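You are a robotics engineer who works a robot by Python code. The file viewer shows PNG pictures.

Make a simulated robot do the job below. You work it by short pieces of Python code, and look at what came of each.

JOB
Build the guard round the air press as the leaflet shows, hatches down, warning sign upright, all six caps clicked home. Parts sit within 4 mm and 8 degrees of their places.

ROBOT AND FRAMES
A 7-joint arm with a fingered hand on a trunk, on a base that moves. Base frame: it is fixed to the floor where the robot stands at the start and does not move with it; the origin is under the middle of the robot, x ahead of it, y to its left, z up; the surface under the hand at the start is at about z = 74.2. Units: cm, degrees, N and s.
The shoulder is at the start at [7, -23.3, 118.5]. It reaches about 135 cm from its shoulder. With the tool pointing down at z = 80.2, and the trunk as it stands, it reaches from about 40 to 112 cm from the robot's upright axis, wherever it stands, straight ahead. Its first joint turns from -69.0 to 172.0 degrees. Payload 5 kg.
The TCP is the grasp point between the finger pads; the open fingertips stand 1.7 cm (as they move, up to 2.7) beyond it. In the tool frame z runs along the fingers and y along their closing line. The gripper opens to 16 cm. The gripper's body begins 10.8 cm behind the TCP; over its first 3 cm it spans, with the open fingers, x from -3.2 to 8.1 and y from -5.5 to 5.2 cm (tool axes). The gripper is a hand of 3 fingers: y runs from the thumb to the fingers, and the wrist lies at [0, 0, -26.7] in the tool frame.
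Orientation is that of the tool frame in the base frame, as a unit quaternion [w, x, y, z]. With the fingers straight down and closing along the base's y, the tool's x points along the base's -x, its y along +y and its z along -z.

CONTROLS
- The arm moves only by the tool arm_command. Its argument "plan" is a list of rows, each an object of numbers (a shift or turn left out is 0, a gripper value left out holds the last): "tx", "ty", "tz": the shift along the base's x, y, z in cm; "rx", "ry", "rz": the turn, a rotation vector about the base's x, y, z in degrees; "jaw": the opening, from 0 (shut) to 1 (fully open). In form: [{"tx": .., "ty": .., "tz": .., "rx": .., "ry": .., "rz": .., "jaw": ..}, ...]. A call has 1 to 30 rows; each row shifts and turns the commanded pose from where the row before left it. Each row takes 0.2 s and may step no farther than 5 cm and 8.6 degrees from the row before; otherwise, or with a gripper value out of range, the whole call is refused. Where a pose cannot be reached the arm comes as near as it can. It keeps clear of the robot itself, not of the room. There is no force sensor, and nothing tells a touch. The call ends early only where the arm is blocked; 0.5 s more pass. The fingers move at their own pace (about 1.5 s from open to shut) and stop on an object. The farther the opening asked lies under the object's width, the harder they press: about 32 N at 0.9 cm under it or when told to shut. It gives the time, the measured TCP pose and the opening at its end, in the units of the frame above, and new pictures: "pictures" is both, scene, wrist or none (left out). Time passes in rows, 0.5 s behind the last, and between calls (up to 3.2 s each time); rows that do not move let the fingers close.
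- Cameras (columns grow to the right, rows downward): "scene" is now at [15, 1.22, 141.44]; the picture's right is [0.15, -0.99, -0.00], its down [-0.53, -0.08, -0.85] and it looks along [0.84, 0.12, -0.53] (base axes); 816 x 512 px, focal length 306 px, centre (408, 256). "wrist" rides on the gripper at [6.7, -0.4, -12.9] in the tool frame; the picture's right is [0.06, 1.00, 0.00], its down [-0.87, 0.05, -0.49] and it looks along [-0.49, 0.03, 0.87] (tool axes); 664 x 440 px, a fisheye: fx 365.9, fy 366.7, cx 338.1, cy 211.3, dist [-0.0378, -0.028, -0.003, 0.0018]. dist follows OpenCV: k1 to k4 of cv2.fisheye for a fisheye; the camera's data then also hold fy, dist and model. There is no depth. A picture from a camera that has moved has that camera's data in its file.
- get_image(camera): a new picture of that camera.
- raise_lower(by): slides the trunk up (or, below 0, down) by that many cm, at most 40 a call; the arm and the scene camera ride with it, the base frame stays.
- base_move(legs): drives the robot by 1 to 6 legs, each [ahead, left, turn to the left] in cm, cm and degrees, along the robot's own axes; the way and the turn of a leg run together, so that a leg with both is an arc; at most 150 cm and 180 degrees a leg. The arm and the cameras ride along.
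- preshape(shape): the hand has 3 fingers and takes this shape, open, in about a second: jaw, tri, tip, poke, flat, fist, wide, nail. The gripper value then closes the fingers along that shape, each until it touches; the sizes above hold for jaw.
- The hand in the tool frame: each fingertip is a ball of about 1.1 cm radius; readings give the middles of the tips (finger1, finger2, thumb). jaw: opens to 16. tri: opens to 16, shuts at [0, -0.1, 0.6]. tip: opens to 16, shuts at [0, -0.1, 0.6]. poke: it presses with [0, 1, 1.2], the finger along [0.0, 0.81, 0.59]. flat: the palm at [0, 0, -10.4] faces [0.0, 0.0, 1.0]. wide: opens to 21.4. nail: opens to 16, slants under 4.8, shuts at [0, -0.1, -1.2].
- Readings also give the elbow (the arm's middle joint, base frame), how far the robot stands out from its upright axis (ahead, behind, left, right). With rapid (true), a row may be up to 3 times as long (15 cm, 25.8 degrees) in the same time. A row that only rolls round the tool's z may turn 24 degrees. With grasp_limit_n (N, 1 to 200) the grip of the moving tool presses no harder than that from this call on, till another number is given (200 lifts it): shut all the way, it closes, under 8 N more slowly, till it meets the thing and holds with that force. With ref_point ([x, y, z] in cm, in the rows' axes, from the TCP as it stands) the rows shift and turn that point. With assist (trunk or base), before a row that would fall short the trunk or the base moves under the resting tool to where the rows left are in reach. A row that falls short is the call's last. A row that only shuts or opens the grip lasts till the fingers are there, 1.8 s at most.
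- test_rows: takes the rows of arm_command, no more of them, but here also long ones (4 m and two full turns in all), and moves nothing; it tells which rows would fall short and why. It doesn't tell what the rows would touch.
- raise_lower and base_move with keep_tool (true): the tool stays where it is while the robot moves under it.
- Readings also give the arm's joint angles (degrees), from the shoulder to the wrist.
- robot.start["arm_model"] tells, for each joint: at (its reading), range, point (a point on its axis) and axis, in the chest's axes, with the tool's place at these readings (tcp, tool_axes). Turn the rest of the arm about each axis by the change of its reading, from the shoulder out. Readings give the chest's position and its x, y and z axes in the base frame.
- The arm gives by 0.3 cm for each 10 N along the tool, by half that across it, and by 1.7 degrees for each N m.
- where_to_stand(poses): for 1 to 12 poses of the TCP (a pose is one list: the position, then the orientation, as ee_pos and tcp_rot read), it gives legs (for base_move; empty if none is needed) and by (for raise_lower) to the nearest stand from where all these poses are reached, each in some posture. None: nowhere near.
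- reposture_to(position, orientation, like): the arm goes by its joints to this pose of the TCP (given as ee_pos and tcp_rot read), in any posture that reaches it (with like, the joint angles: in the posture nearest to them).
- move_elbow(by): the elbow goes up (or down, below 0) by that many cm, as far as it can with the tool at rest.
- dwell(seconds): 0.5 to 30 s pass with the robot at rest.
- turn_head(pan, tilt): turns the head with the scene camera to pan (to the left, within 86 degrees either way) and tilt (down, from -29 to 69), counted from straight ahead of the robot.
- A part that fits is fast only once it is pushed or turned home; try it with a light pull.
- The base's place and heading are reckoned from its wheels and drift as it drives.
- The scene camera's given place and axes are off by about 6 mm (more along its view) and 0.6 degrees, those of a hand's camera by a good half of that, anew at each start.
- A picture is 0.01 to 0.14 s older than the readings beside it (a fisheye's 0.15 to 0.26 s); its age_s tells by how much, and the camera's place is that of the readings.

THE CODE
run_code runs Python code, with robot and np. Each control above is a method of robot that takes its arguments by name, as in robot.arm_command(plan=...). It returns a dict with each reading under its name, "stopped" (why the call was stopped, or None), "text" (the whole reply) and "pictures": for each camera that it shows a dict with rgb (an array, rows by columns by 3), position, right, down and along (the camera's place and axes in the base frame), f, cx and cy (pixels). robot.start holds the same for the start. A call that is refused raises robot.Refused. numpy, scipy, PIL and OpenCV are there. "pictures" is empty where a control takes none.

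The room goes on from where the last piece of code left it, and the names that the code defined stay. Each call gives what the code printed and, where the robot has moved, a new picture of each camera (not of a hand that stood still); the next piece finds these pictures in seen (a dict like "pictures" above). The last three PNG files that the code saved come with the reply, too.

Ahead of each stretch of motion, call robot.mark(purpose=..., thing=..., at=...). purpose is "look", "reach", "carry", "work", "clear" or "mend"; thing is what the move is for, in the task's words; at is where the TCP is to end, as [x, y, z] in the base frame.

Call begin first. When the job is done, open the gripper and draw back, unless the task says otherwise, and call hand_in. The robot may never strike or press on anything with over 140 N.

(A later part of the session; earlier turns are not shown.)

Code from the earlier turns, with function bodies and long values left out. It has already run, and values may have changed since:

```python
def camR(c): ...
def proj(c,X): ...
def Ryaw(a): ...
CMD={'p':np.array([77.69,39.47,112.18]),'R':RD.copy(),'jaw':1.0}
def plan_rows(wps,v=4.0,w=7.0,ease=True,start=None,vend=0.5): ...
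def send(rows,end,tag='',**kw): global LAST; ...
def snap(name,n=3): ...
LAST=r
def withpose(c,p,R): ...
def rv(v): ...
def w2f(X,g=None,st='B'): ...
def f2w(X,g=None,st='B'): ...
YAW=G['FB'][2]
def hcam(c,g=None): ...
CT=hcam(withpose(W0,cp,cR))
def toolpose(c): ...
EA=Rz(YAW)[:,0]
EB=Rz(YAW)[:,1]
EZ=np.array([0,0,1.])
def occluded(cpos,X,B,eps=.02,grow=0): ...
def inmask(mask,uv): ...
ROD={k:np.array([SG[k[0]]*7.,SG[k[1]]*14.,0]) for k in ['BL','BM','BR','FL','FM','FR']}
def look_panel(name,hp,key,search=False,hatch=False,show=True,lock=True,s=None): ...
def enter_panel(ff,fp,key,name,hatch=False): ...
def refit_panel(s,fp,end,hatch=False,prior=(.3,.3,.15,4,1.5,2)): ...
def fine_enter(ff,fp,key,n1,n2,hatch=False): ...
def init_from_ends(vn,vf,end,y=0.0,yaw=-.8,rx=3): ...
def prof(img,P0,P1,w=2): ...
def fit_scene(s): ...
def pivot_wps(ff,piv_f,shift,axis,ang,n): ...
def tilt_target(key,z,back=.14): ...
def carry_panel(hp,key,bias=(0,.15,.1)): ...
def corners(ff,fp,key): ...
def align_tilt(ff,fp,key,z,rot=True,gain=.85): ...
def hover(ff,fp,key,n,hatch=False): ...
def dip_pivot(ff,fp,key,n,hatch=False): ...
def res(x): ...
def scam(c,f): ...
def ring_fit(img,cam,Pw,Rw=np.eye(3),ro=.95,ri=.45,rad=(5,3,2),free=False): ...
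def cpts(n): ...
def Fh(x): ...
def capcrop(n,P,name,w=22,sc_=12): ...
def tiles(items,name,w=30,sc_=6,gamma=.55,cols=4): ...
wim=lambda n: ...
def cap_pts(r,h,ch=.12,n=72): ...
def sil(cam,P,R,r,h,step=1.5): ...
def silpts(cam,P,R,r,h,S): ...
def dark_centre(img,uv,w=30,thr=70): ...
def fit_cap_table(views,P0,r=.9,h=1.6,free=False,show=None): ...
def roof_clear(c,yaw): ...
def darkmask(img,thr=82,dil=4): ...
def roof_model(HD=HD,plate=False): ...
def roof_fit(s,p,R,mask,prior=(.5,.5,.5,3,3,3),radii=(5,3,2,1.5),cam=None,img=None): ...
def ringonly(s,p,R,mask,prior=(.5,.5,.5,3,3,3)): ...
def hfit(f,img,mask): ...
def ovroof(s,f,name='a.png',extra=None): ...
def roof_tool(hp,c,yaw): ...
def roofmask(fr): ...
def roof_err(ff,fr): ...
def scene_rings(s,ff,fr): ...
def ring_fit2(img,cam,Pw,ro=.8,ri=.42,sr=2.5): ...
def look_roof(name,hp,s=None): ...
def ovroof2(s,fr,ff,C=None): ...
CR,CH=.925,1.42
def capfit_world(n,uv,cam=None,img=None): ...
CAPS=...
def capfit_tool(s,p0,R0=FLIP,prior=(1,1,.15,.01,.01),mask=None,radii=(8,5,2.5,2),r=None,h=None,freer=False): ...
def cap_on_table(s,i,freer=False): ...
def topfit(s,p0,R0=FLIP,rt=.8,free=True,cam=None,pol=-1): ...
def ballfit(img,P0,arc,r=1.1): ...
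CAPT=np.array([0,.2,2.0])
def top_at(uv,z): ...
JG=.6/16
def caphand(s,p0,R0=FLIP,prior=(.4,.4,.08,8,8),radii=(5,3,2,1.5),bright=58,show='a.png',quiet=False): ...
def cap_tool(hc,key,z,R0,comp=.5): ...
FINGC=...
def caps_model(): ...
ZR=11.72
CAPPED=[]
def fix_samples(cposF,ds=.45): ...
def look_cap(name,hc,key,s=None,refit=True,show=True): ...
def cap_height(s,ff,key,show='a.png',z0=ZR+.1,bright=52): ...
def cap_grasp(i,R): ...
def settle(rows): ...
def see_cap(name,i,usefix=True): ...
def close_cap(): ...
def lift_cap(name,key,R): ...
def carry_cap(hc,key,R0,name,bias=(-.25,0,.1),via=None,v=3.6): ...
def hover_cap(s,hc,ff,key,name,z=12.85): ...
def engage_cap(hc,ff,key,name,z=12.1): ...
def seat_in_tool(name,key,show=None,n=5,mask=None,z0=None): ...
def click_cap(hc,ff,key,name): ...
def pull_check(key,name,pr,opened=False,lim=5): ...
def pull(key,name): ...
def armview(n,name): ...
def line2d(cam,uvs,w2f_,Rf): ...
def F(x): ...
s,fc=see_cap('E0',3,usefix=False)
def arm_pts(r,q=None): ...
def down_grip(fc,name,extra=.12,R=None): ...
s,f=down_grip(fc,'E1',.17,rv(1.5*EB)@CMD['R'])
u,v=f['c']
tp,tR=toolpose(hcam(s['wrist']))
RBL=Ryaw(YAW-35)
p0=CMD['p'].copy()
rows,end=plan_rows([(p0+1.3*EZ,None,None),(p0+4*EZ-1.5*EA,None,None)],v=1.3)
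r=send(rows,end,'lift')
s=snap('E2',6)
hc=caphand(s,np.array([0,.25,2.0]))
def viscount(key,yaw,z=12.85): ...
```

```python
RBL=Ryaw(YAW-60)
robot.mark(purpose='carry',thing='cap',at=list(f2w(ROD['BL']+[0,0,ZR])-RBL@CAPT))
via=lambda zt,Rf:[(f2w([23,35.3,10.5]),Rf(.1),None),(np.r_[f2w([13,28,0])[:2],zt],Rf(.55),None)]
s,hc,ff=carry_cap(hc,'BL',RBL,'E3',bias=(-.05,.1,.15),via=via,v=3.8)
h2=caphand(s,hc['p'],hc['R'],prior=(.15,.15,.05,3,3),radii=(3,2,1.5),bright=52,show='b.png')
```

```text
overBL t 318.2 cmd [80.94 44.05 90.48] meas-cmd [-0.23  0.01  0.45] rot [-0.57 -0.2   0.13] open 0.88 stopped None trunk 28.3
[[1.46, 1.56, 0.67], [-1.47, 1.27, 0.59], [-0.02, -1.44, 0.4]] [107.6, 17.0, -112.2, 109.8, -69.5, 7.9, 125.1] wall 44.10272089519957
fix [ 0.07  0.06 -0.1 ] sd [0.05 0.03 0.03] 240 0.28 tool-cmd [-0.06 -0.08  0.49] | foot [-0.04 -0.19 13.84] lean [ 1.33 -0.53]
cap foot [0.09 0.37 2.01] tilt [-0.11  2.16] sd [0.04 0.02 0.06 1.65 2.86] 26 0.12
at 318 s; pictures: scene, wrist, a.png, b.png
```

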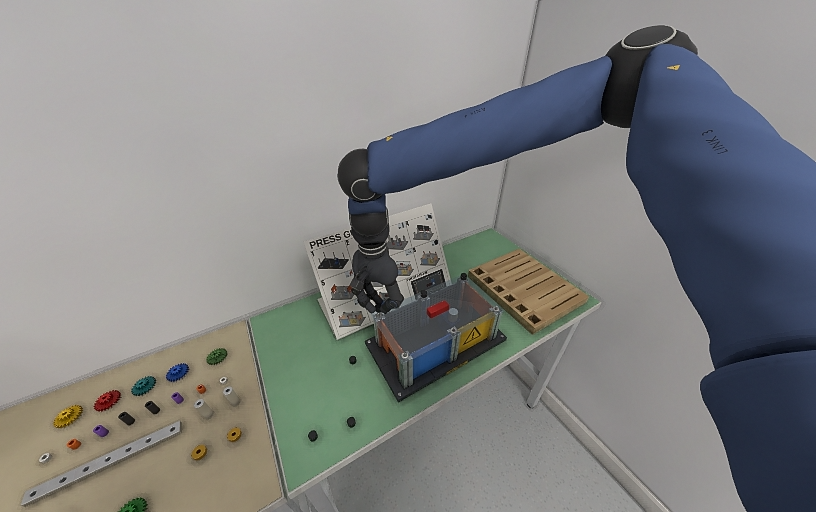

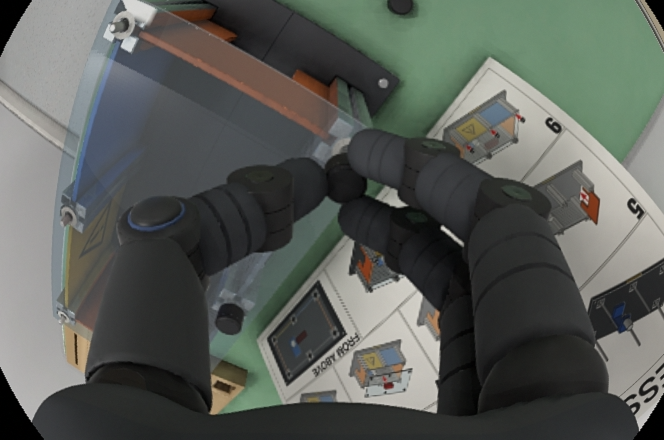

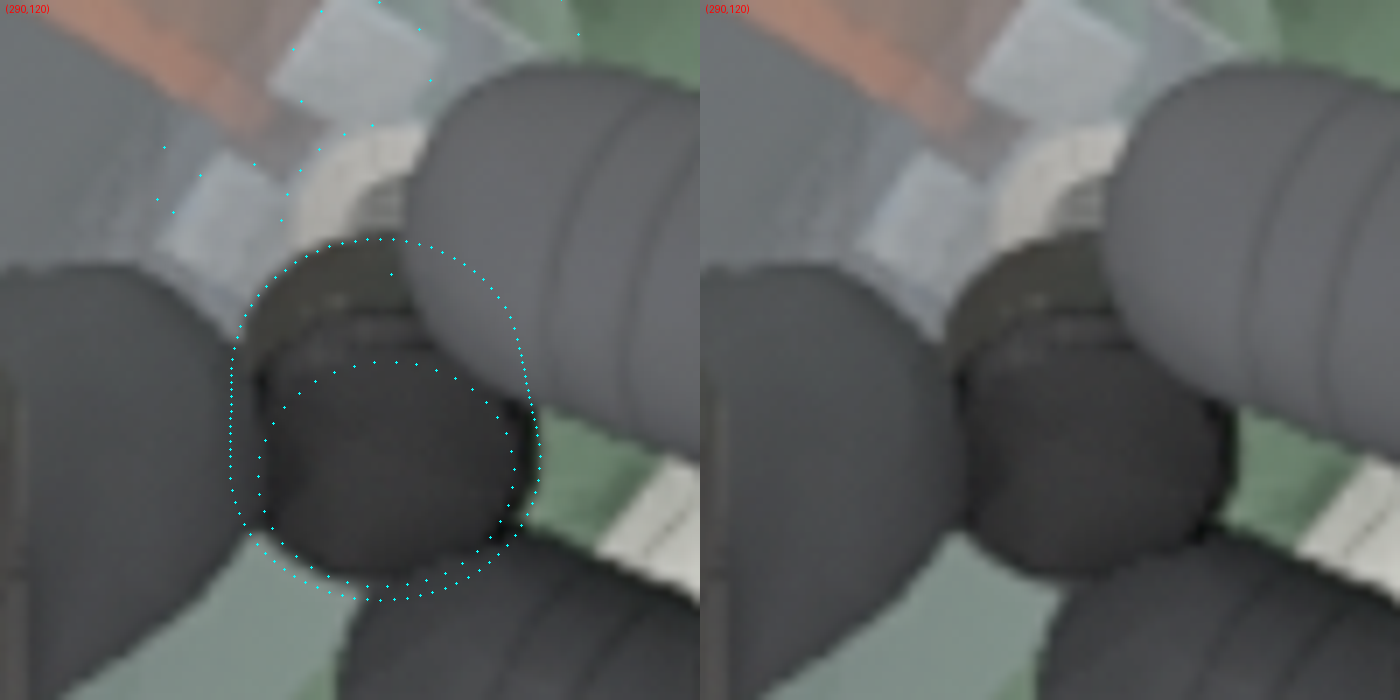

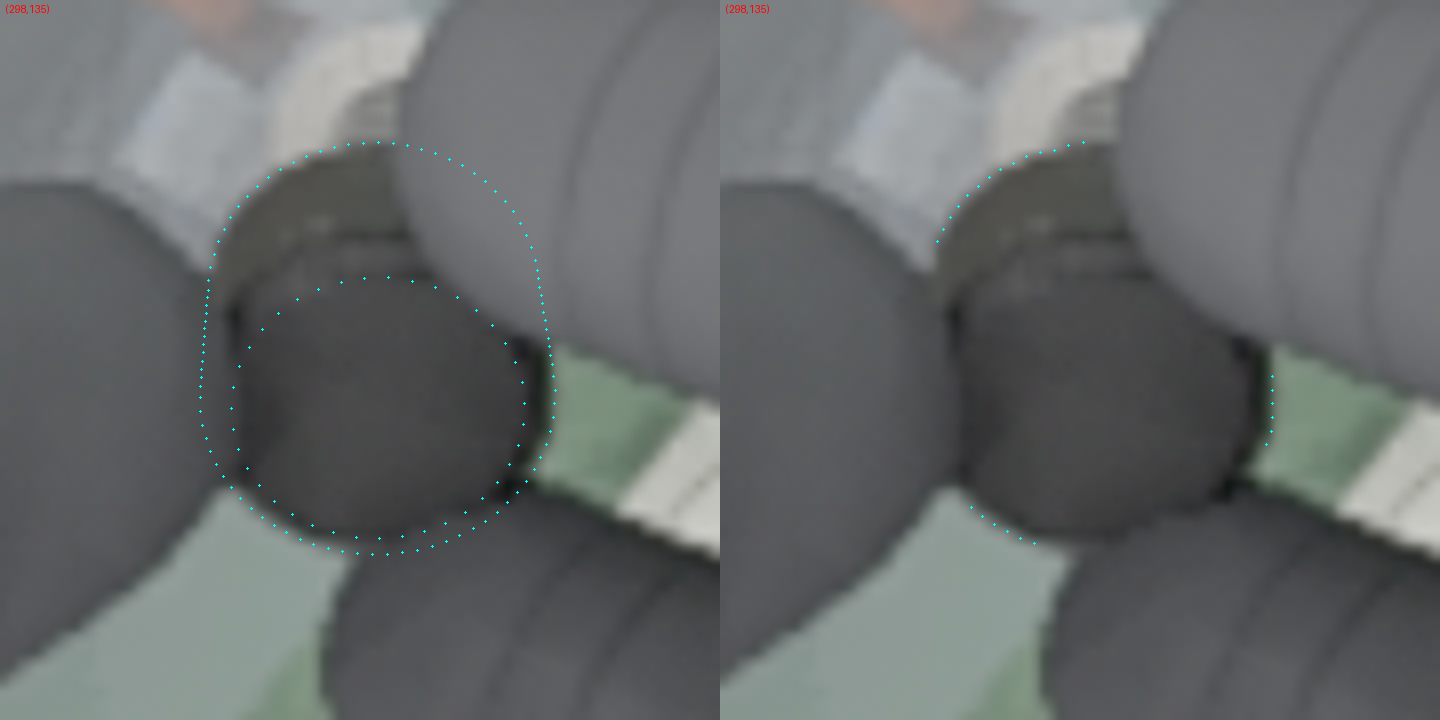

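```python
hc=h2
s,hc,ff=hover_cap(s,hc,ff,'BL','E4')
assert np.hypot(*ff['e'][:2])<.2 and ff['e'][2]>12.62
s,hc,ff=engage_cap(hc,ff,'BL','E5')
```

```text
err [-0.03 -0.13 13.83]
hover t 319.1 cmd [80.95 44.18 89.51] meas-cmd [-0.18  0.06  0.34] rot [-0.57 -0.2   0.13] open 0.88 stopped None trunk 28.3
[[1.46, 1.56, 0.67], [-1.47, 1.27, 0.59], [-0.02, -1.44, 0.4]]
fix [-0.07  0.05 -0.18] sd [0.05 0.03 0.03] 229 0.25 tool-cmd [-0.05 -0.    0.58] | foot [ 0.03  0.07 12.93] lean [-0.54 -0.34]
engage t 320.5 cmd [80.94 44.12 88.68] meas-cmd [-0.19  0.04  0.44] rot [-0.57 -0.2   0.13] open 0.86 stopped None trunk 28.3
[[1.46, 1.56, 0.67], [-1.47, 1.27, 0.59], [-0.02, -1.44, 0.4]]
fix [-0.06  0.06 -0.12] sd [0.05 0.03 0.03] 225 0.24 tool-cmd [-0.02  0.02  0.39] | foot [ 0.03  0.04 11.91] lean [-0.55 -0.42]
at 321 s; pictures: scene, wrist, a.png
```

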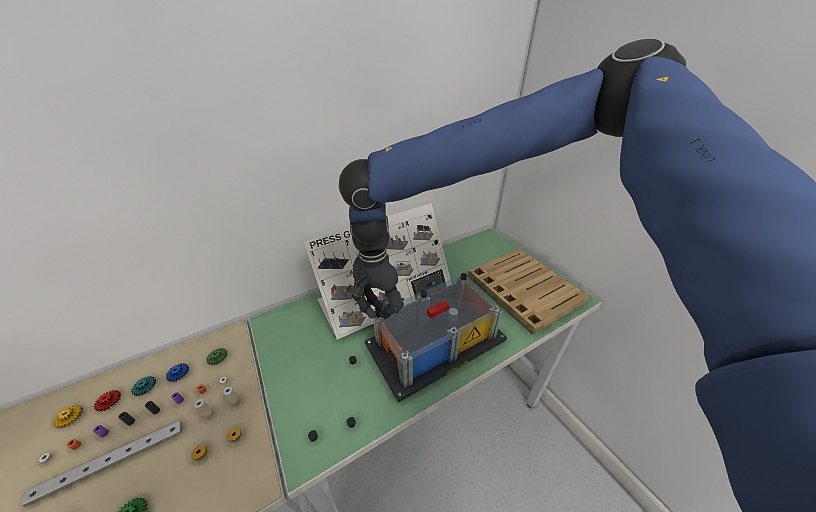

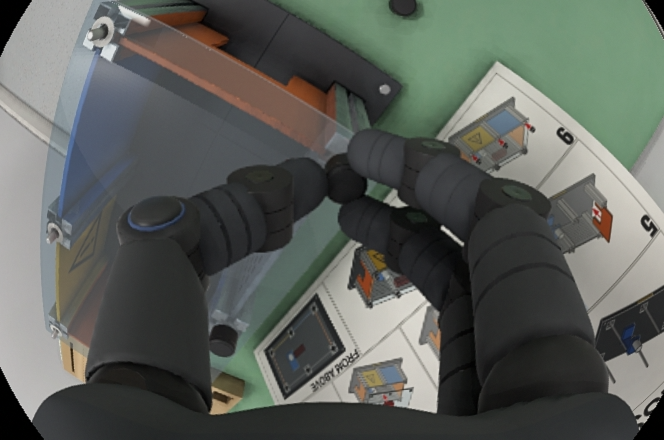

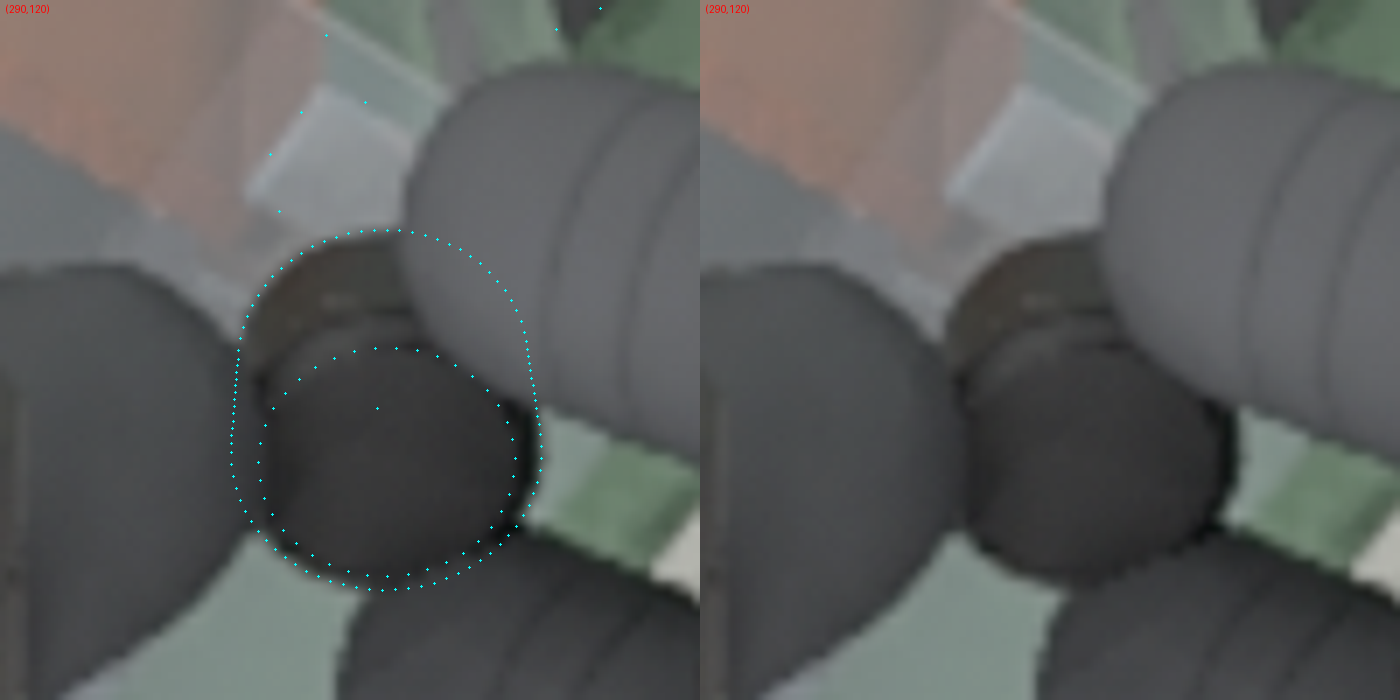

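```python
def click_cap(hc,ff,key,name):
    pr=(f2w(ROD[key]+[0,0,ZR])-ff['tp'])@ff['tR'];up=3.22-pr[2];p0=CMD['p'].copy();d=CMD['R']@np.r_[pr[:2]-[0,.22],0];d[2]=0
    robot.mark(purpose='work',thing='cap',at=list(p0+(up-1.3)*EZ))
    send([dict(jaw=1.8/16),dict(tz=up/2,tx=d[0]/2,ty=d[1]/2),dict(tz=up/2,tx=d[0]/2,ty=d[1]/2)],dict(p=p0+up*EZ+d,jaw=1.8/16),'loose',grasp_limit_n=200)
    pr,x=seat_in_tool(name+'a',key,'c.png')
    assert abs(x[2]-.08)<.22 and pr[2]>2.95
    p1=CMD['p'].copy();h=pr[2]-2.96+1.05;d=CMD['R']@np.r_[pr[:2]-[0,.22],0];d[2]=0
    r=send([dict(jaw=0)]+[dict(tz=-h*f) for f in (.3,.28,.24,.18)],dict(p=p1-h*EZ,jaw=0),'click');print(r['fingertips'])
    seat_in_tool(name+'b',key)
    p2=p1-(pr[2]-1.93)*EZ+d;u=p1[2]-.05-CMD['p'][2];dn=p1[2]-.05-p2[2]
    send([dict(tz=u),dict(jaw=1.9/16),dict(tz=-dn*.6,tx=d[0],ty=d[1]),dict(tz=-dn*.4)],dict(p=p2,jaw=1.9/16),'reopen')
    pr,x=seat_in_tool(name+'c',key)
    return pull_check(key,name,pr,opened=True)
pr,x=click_cap(hc,ff,'BL','E6')
```

```text
loose t 322.1 cmd [80.96 44.24 89.7 ] meas-cmd [-0.15  0.01  0.32] rot [-0.63 -0.3   0.54] open 1.88 stopped None trunk 28.3
E6a seat in tool [0.06 0.15 2.85] tool-cmd [0.05 0.03 0.02] 224
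BL cap offset [ 0.02 -0.01  0.18] 96
Traceback (most recent call last):
  File "code177", line 14, in <module>
    pr,x=click_cap(hc,ff,'BL','E6')
         ~~~~~~~~~^^^^^^^^^^^^^^^^^
  File "code177", line 6, in click_cap
    assert abs(x[2]-.08)<.22 and pr[2]>2.95
           ^^^^^^^^^^^^^^^^^^^^^^^^^^^^^^^^
AssertionError
at 322 s; pictures: scene, wrist, c.png
```

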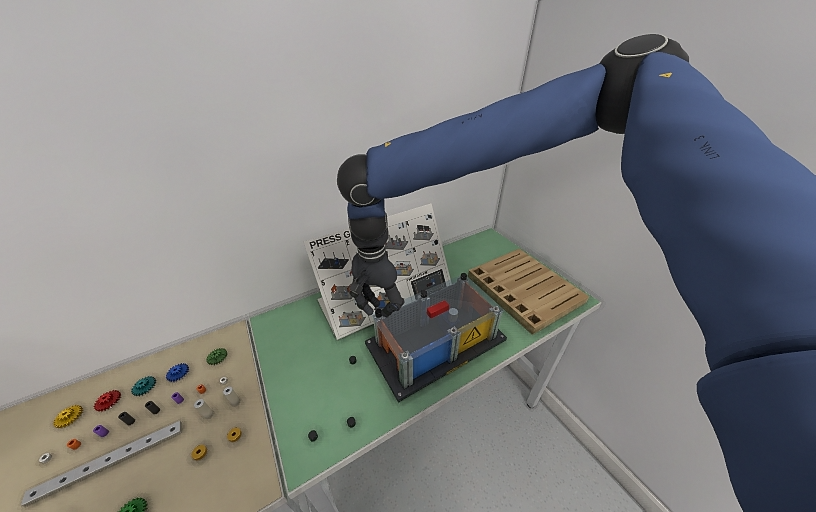

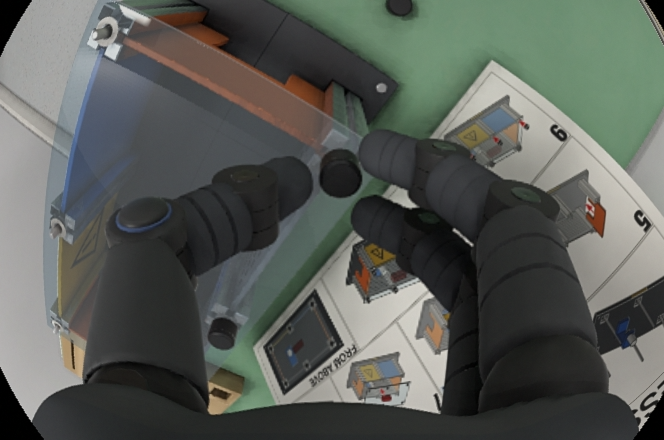

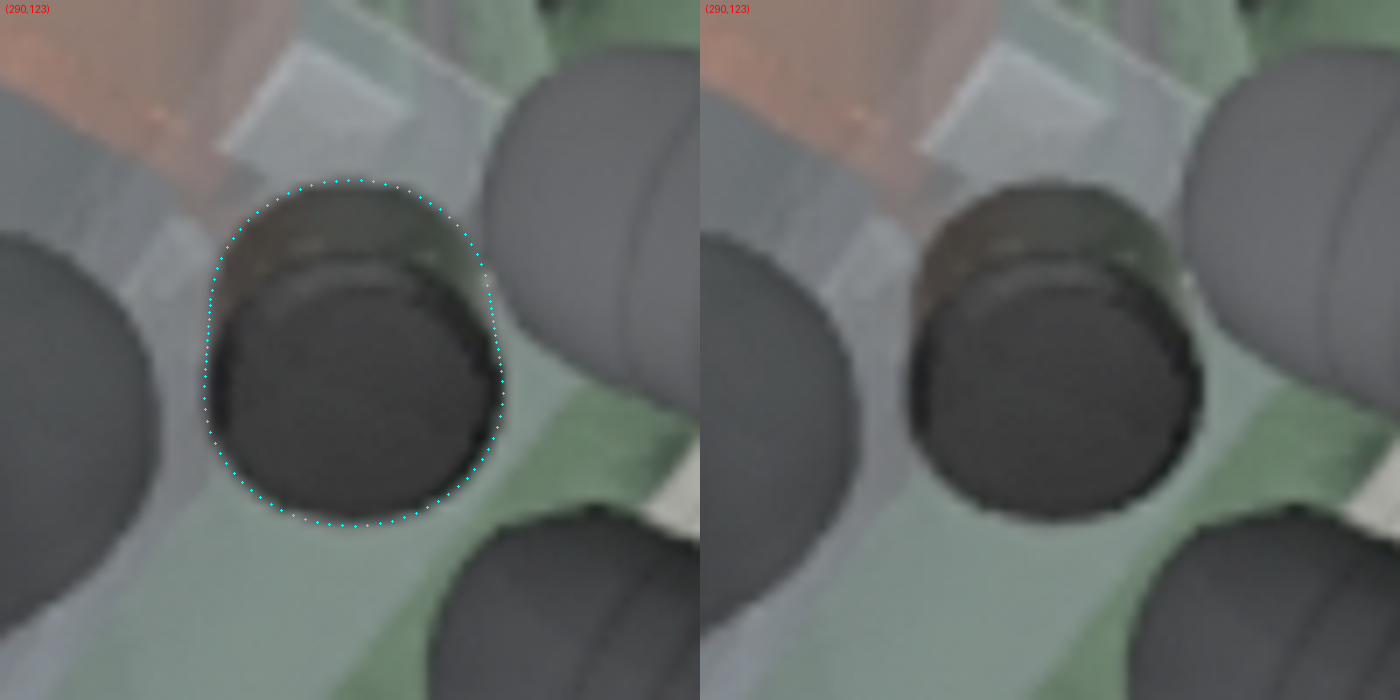

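```python
def loose_cap(ff,key):
    pr=(f2w(ROD[key]+[0,0,ZR])-ff['tp'])@ff['tR'];up=3.25-pr[2];p0=CMD['p'].copy();d=CMD['R']@np.r_[pr[:2]-[0,.22],0];d[2]=0
    robot.mark(purpose='work',thing='cap',at=list(p0+(up-1.3)*EZ))
    send([dict(jaw=1.8/16),dict(tz=up*.65,tx=d[0],ty=d[1]),dict(tz=up*.35),dict(tx=0.)],dict(p=p0+up*EZ+d,jaw=1.8/16),'loose',grasp_limit_n=200)
def press_cap(key,name):
    pr,x=seat_in_tool(name+'a',key,'c.png')
    assert abs(x[2]-.1)<.22 and pr[2]>2.95
    p1=CMD['p'].copy();h=pr[2]-2.96+1.05;d=CMD['R']@np.r_[pr[:2]-[0,.22],0];d[2]=0
    r=send([dict(jaw=0)]+[dict(tz=-h*f) for f in (.3,.28,.24,.18)],dict(p=p1-h*EZ,jaw=0),'click');print(r['fingertips'])
    seat_in_tool(name+'b',key)
    p2=p1-(pr[2]-1.93)*EZ+d;u=p1[2]-.05-CMD['p'][2];dn=p1[2]-.05-p2[2]
    send([dict(tz=u),dict(jaw=1.9/16),dict(tz=-dn*.6,tx=d[0],ty=d[1]),dict(tz=-dn*.4)],dict(p=p2,jaw=1.9/16),'reopen')
    pr,x=seat_in_tool(name+'c',key)
    return pull_check(key,name,pr,opened=True)
pr,x=press_cap('BL','E6')
```

```text
E6a seat in tool [0.06 0.15 2.85] tool-cmd [0.05 0.03 0.02] 223
BL cap offset [ 0.02 -0.01  0.18] 96
Traceback (most recent call last):
  File "code178", line 15, in <module>
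    pr,x=press_cap('BL','E6')
         ~~~~~~~~~^^^^^^^^^^^
  File "code178", line 7, in press_cap
    assert abs(x[2]-.1)<.22 and pr[2]>2.95
           ^^^^^^^^^^^^^^^^^^^^^^^^^^^^^^^
AssertionError
at 322 s; pictures: c.png
```

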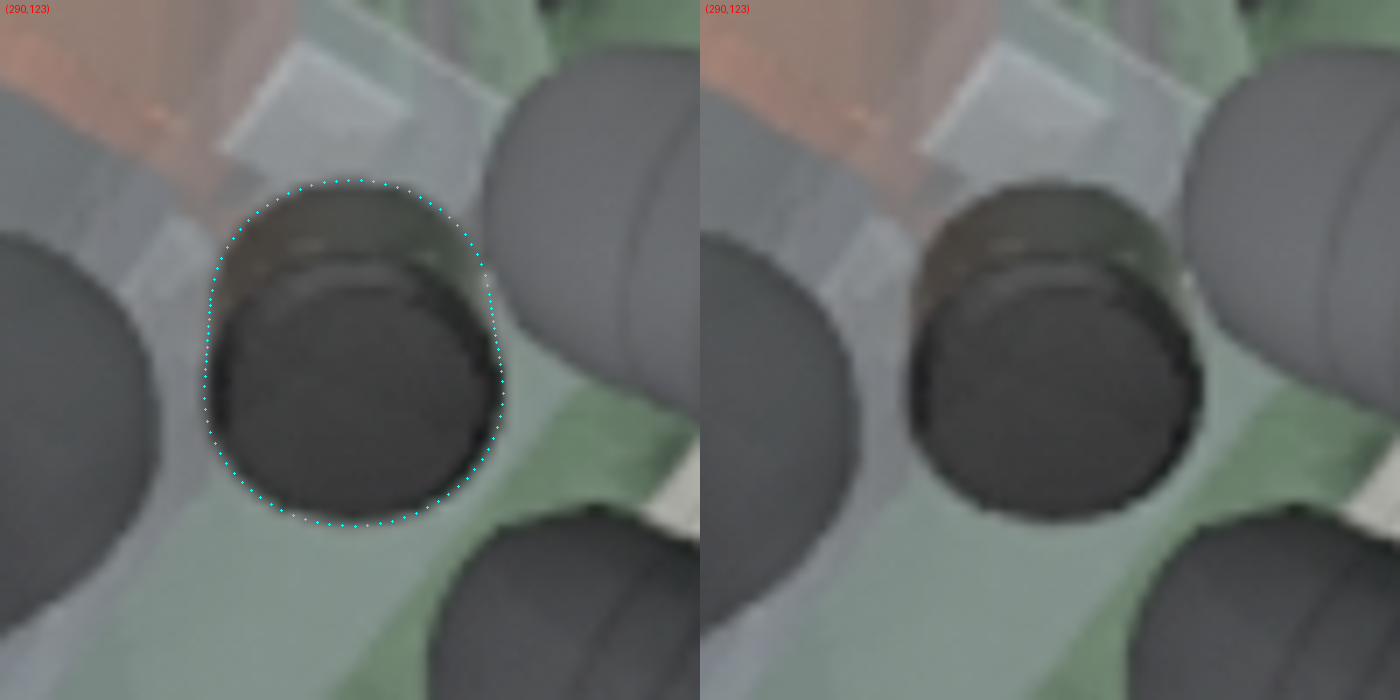

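```python
def press_cap(key,name,pre=None,up=0.):
    pr,x=pre or seat_in_tool(name+'a',key,'c.png')
    assert abs(x[2]-.1)<.22 and pr[2]+up>2.95
    p1=CMD['p']+up*EZ;zs=pr[2]+up;h=zs-2.96+1.1;d=CMD['R']@np.r_[pr[:2]-[0,.22],0];d[2]=0
    first=[dict(tz=up),dict(jaw=0)] if up else [dict(jaw=0)]
    r=send(first+[dict(tz=-h*f) for f in (.3,.28,.24,.18)],dict(p=p1-h*EZ,jaw=0),'click');print(r['fingertips'])
    pb,xb=seat_in_tool(name+'b',key)
    p2=p1-(zs-1.93)*EZ+d;u=p1[2]-.05-CMD['p'][2];dn=p1[2]-.05-p2[2]
    send([dict(tz=u),dict(jaw=1.9/16),dict(tz=-dn*.6,tx=d[0],ty=d[1]),dict(tz=-dn*.4)],dict(p=p2,jaw=1.9/16),'reopen')
    return pull_check(key,name,pr,opened=True)
pr,x=press_cap('BL','E6',pre=(np.array([.03,.17,3.05]),np.array([0,0,.15])),up=.22)
```

```text
click t 324.3 cmd [80.96 44.24 88.51] meas-cmd [-0.13  0.03  1.47] rot [-0.62 -0.3   0.28] open 0.0 stopped None trunk 28.3
[[1.56, 0.82, 0.61], [-1.54, 0.68, 0.57], [-0.04, -0.59, 0.35]]
E6b seat in tool [0.06 0.11 3.03] tool-cmd [0.06 0.07 1.39] 217
BL cap offset [ 0.03 -0.   -0.03] 16
reopen t 326.0 cmd [80.9  44.23 88.58] meas-cmd [-0.17  0.27  0.31] rot [-0.62 -0.04  0.28] open 1.96 stopped None trunk 28.3
light t 327.2 cmd [80.9  44.23 88.58] meas-cmd [-0.12  0.2   0.35] rot [-0.52 -0.09  0.38] open 1.08 stopped None trunk 28.3
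[[1.48, 1.25, 0.61], [-1.54, 1.62, 0.6], [0.04, -1.59, 0.4]]
E6d seat in tool [-0.12  0.21  1.99] tool-cmd [-0.02  0.13  0.28] 210
BL cap offset [ 0.02 -0.    0.06] 35
at 327 s; pictures: scene, wrist, b.png
```

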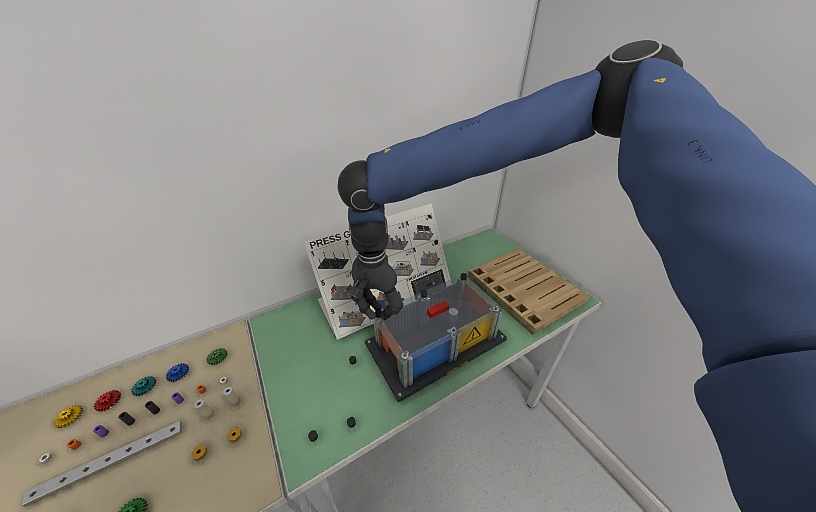

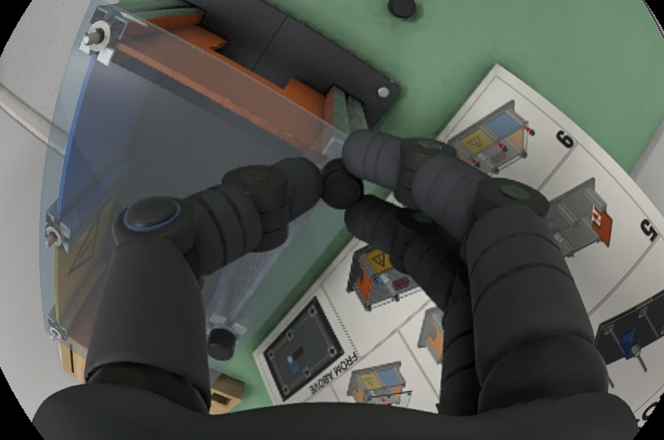

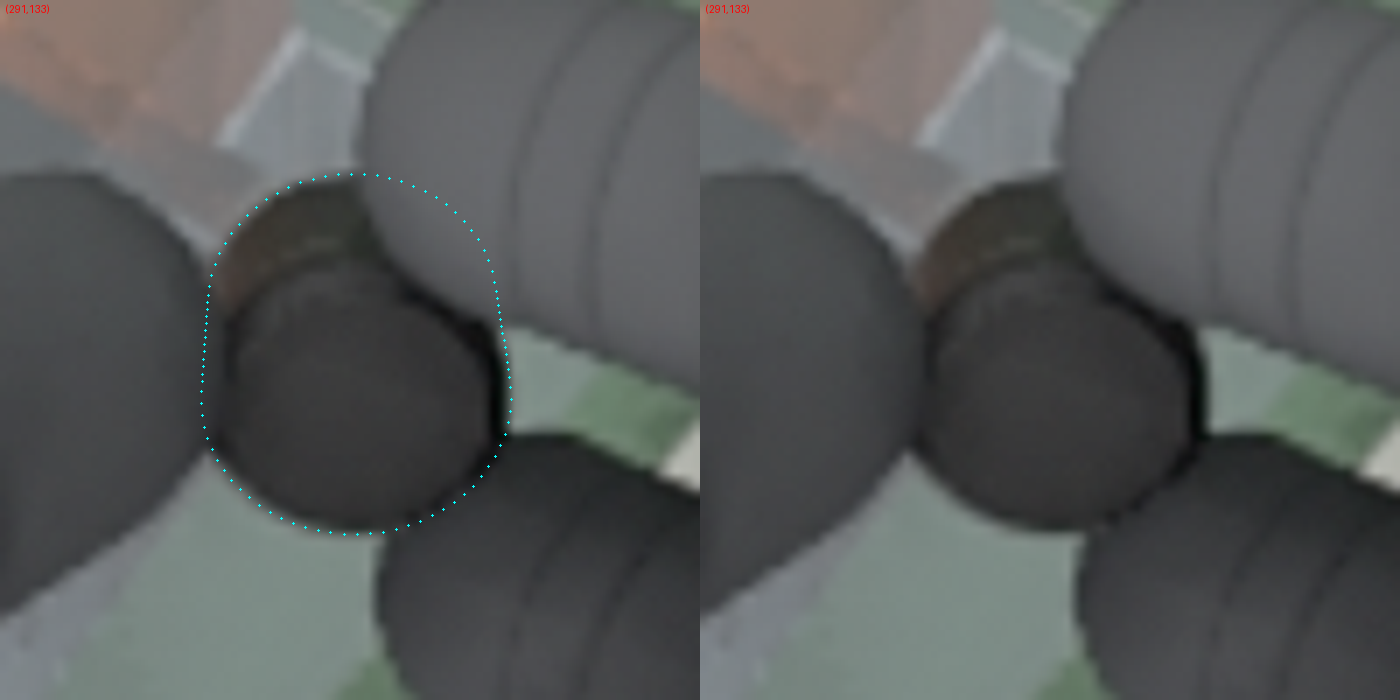

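```python
pr,x=pull('BL','E6')
```

```text
pull t 328.5 cmd [80.9  44.23 89.48] meas-cmd [-0.09  0.03  0.33] rot [-0.52 -0.35  0.28] open 0.7 stopped None trunk 28.3
[[1.45, 1.11, 0.49], [-1.48, 1.19, 0.58], [-0.01, -1.17, 0.33]]
E6e seat in tool [-0.07  0.21  2.91] tool-cmd [-0.03  0.11  0.29] 216
BL cap offset [ 0.02 -0.    0.12] 24
at 328 s; pictures: scene, wrist, a.png
```

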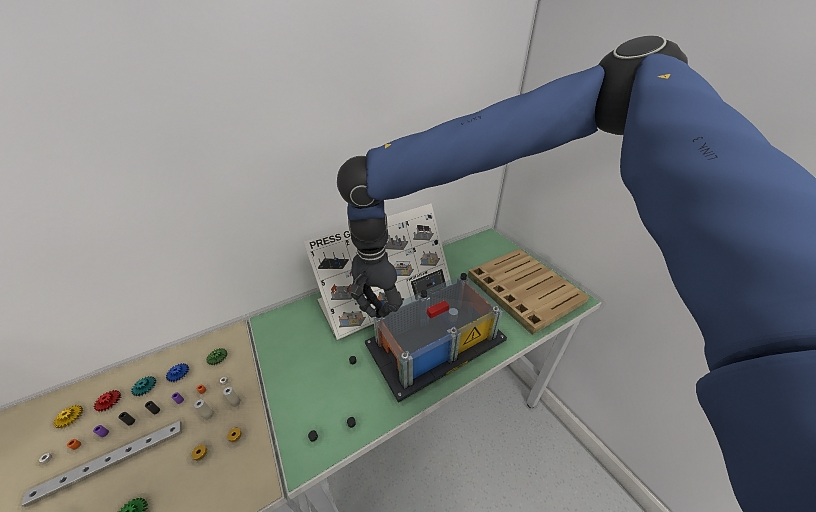

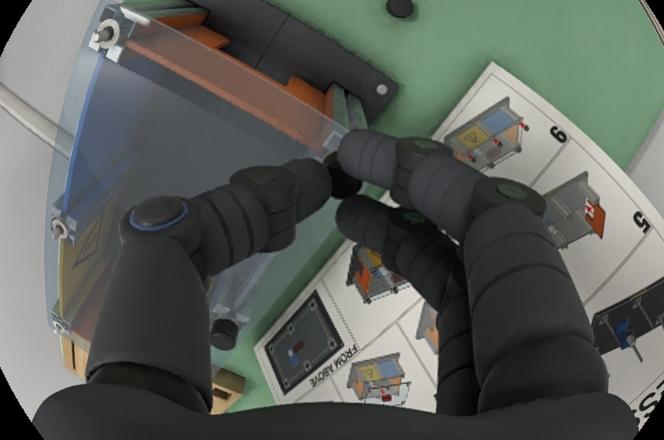

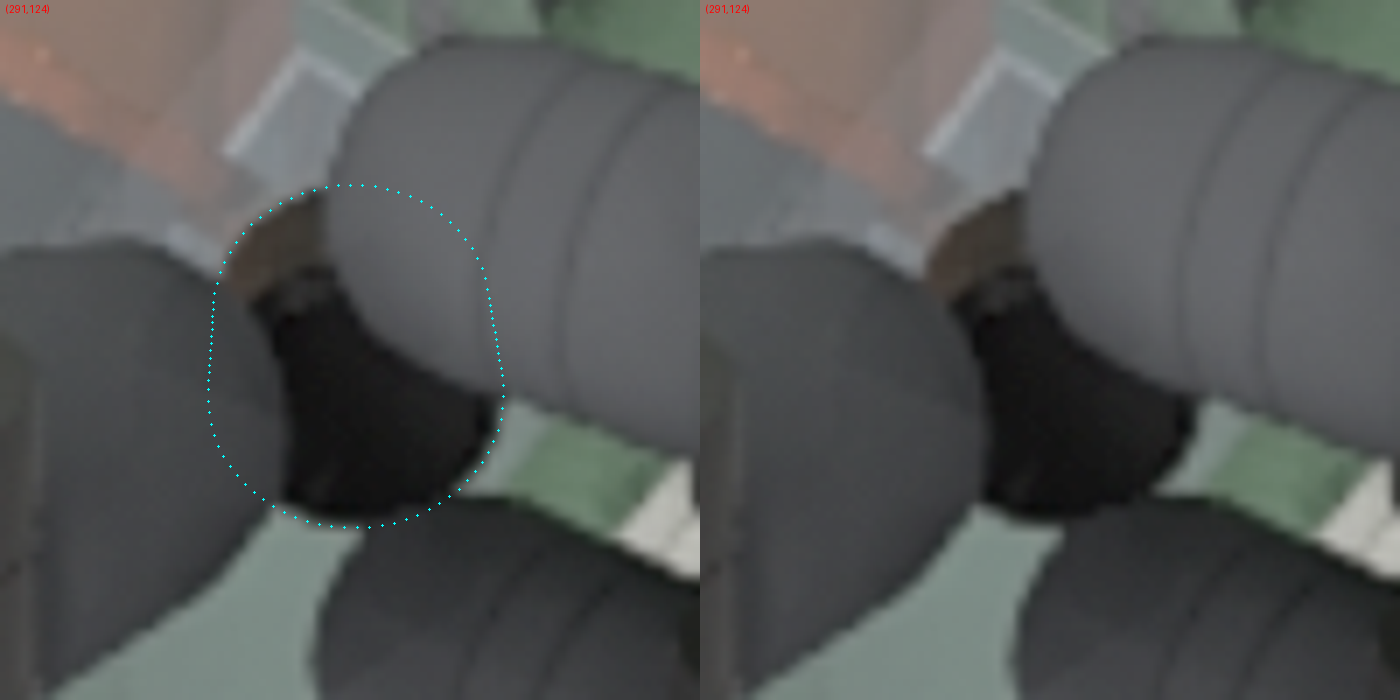

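```python
CAPPED.append('BL')
R2_=Ryaw(YAW-60);pg=cap_grasp(2,R2_)-[-.1,.08,.3]
robot.mark(purpose='reach',thing='cap',at=list(pg))
p0=CMD['p'].copy();d=pg-p0;d[2]=0
W=[(p0+1.6*EZ,None,None),(p0+1.9*EZ+.75*d,R2_,2.8/16),(p0-1.5*EZ+d,R2_,None),(pg+4*EZ,R2_,None)]
rows,end=plan_rows(W,v=3.2,w=8);r=send(settle(rows),end,'precap',grasp_limit_n=10);print(r['fingertips'],r['joint angles'])
s,fc=see_cap('F0',2)
```

```text
precap t 330.9 cmd [79.13 53.18 79.47] meas-cmd [-0.13  0.05  0.09] rot [-0.25 -0.51  0.13] open 2.79 stopped None trunk 28.3
[[1.5, 2.49, 0.49], [-1.46, 2.43, 0.67], [0.08, -2.57, 0.55]] [98.5, 8.2, -114.6, 105.9, -65.6, 1.1, 130.3]
fix [ 0.06 -0.08 -0.04] [0.06 0.04 0.06] 102 0.39
cap pred [0.07 0.08 5.85] found [0.05 0.19 5.85] 82 0.16 by size [0.04 0.19 5.88] tool-cmd [-0.01  0.13  0.15]
at 331 s; pictures: scene, wrist, a.png
```

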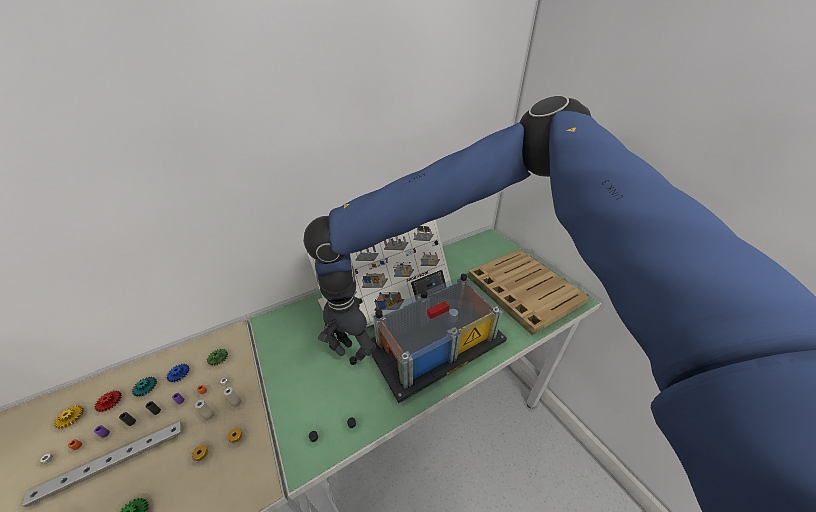

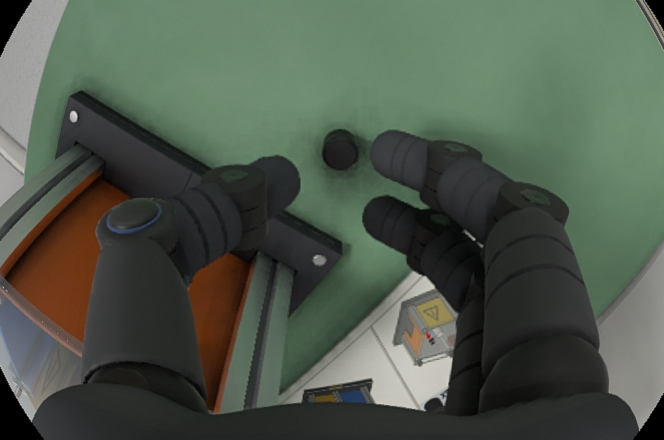

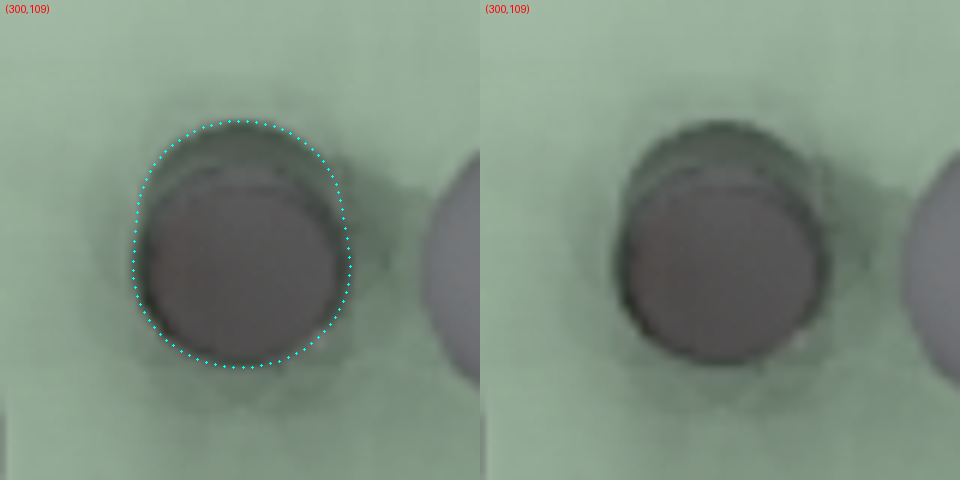

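```python
s,f=down_grip(fc,'F1',.17)
assert np.abs(f['p'][:2]-CAPT[:2]).max()<.3
def close_cap(dz=0.):
    r=send([dict(jaw=JG,tz=dz),dict(jaw=JG,tz=.001),dict(tz=-.001),dict(tz=.001),dict(tz=-.001)],dict(p=CMD['p']+dz*EZ,jaw=JG),'grip',grasp_limit_n=9);print(r['fingertips'])
close_cap(-.03)
RFL=Ryaw(YAW-20)
s,hc=lift_cap('F2','FL',RFL)
```

```text
down t 332.1 cmd [79.1  53.22 75.45] meas-cmd [0.11 0.04 0.47] rot [-0.2  -0.41  0.13] open 2.81 stopped None trunk 28.3
extra z error 0.3809452705461922
top [0.09 0.19 0.6 ] 0.757 32
grip t 333.4 cmd [79.1  53.22 75.42] meas-cmd [-0.02  0.16  0.39] rot [-0.15 -0.57  0.13] open 1.28 stopped None trunk 28.3
[[1.5, 1.51, 0.55], [-1.5, 1.37, 0.52], [-0.02, -1.47, 0.35]]
lift t 334.8 cmd [79.1  53.22 79.42] meas-cmd [-0.1  -0.03  0.29] rot [-0.25 -0.51  0.13] open 1.27 stopped None trunk 28.3
[[1.5, 1.51, 0.55], [-1.5, 1.37, 0.52], [-0.02, -1.47, 0.35]]
cap foot [0.02 0.27 1.99] tilt [3.47 2.59] sd [0.06 0.02 0.08 2.33 4.33] 25 0.09
at 335 s; pictures: scene, wrist, a.png
```

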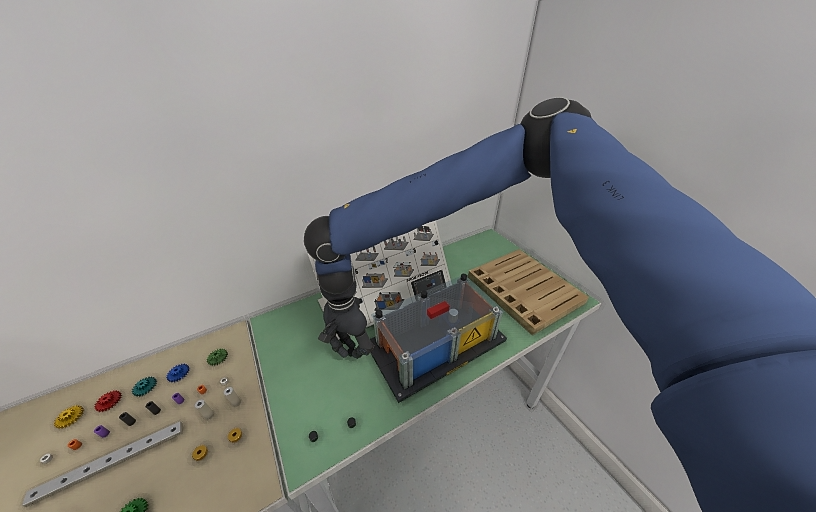

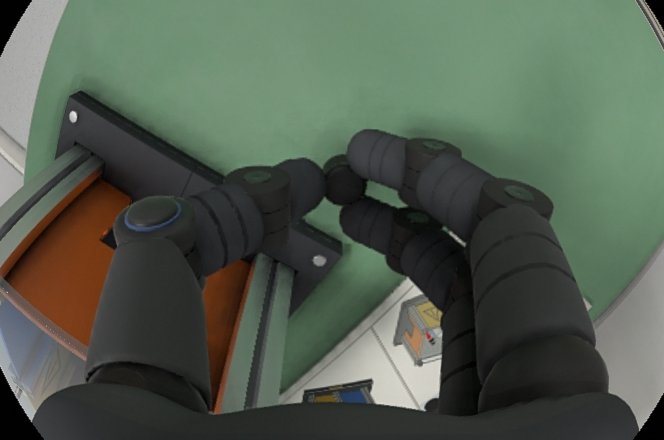

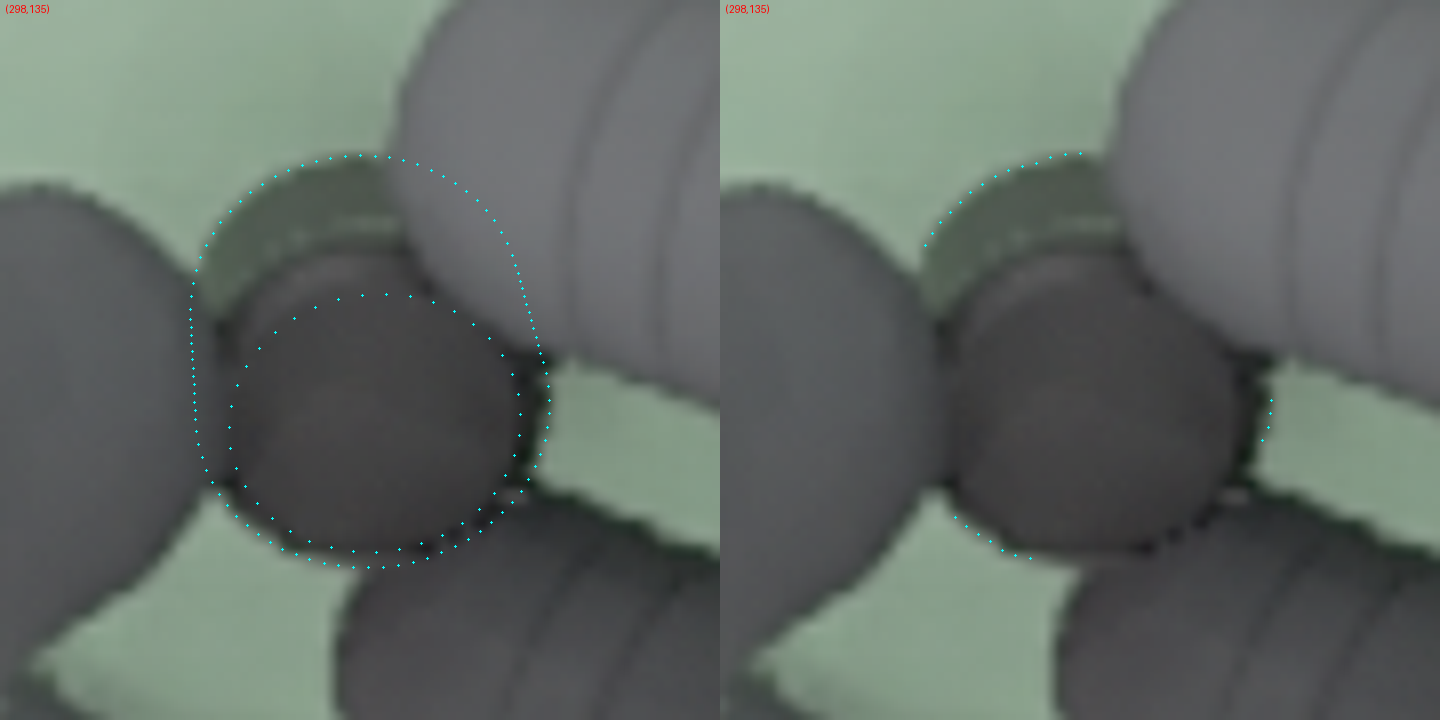

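```python
s,hc,ff=carry_cap(hc,'FL',RFL,'F3',bias=(-.1,.05,.3))
h2=caphand(s,hc['p'],hc['R'],prior=(.15,.15,.05,3,3),radii=(3,2,1.5),bright=52,show='b.png')
```

```text
overFL t 337.4 cmd [67.31 42.1  90.33] meas-cmd [-0.05  0.09  0.45] rot [-0.01 -0.25  0.18] open 1.27 stopped None trunk 28.3
[[1.5, 1.51, 0.55], [-1.5, 1.37, 0.52], [-0.02, -1.47, 0.35]] [110.1, 25.0, -113.7, 129.1, -65.8, 3.0, 95.6] wall 38.91745229182145
fix [-0.15 -0.15 -0.19] sd [0.05 0.05 0.05] 234 0.35 tool-cmd [0.06 0.14 0.59] | foot [ 0.19  0.07 13.8 ] lean [1.31 1.14]
cap foot [0.02 0.26 1.98] tilt [4.15 2.57] sd [0.03 0.02 0.05 1.8  2.47] 25 0.07
at 337 s; pictures: scene, wrist, a.png, b.png
```

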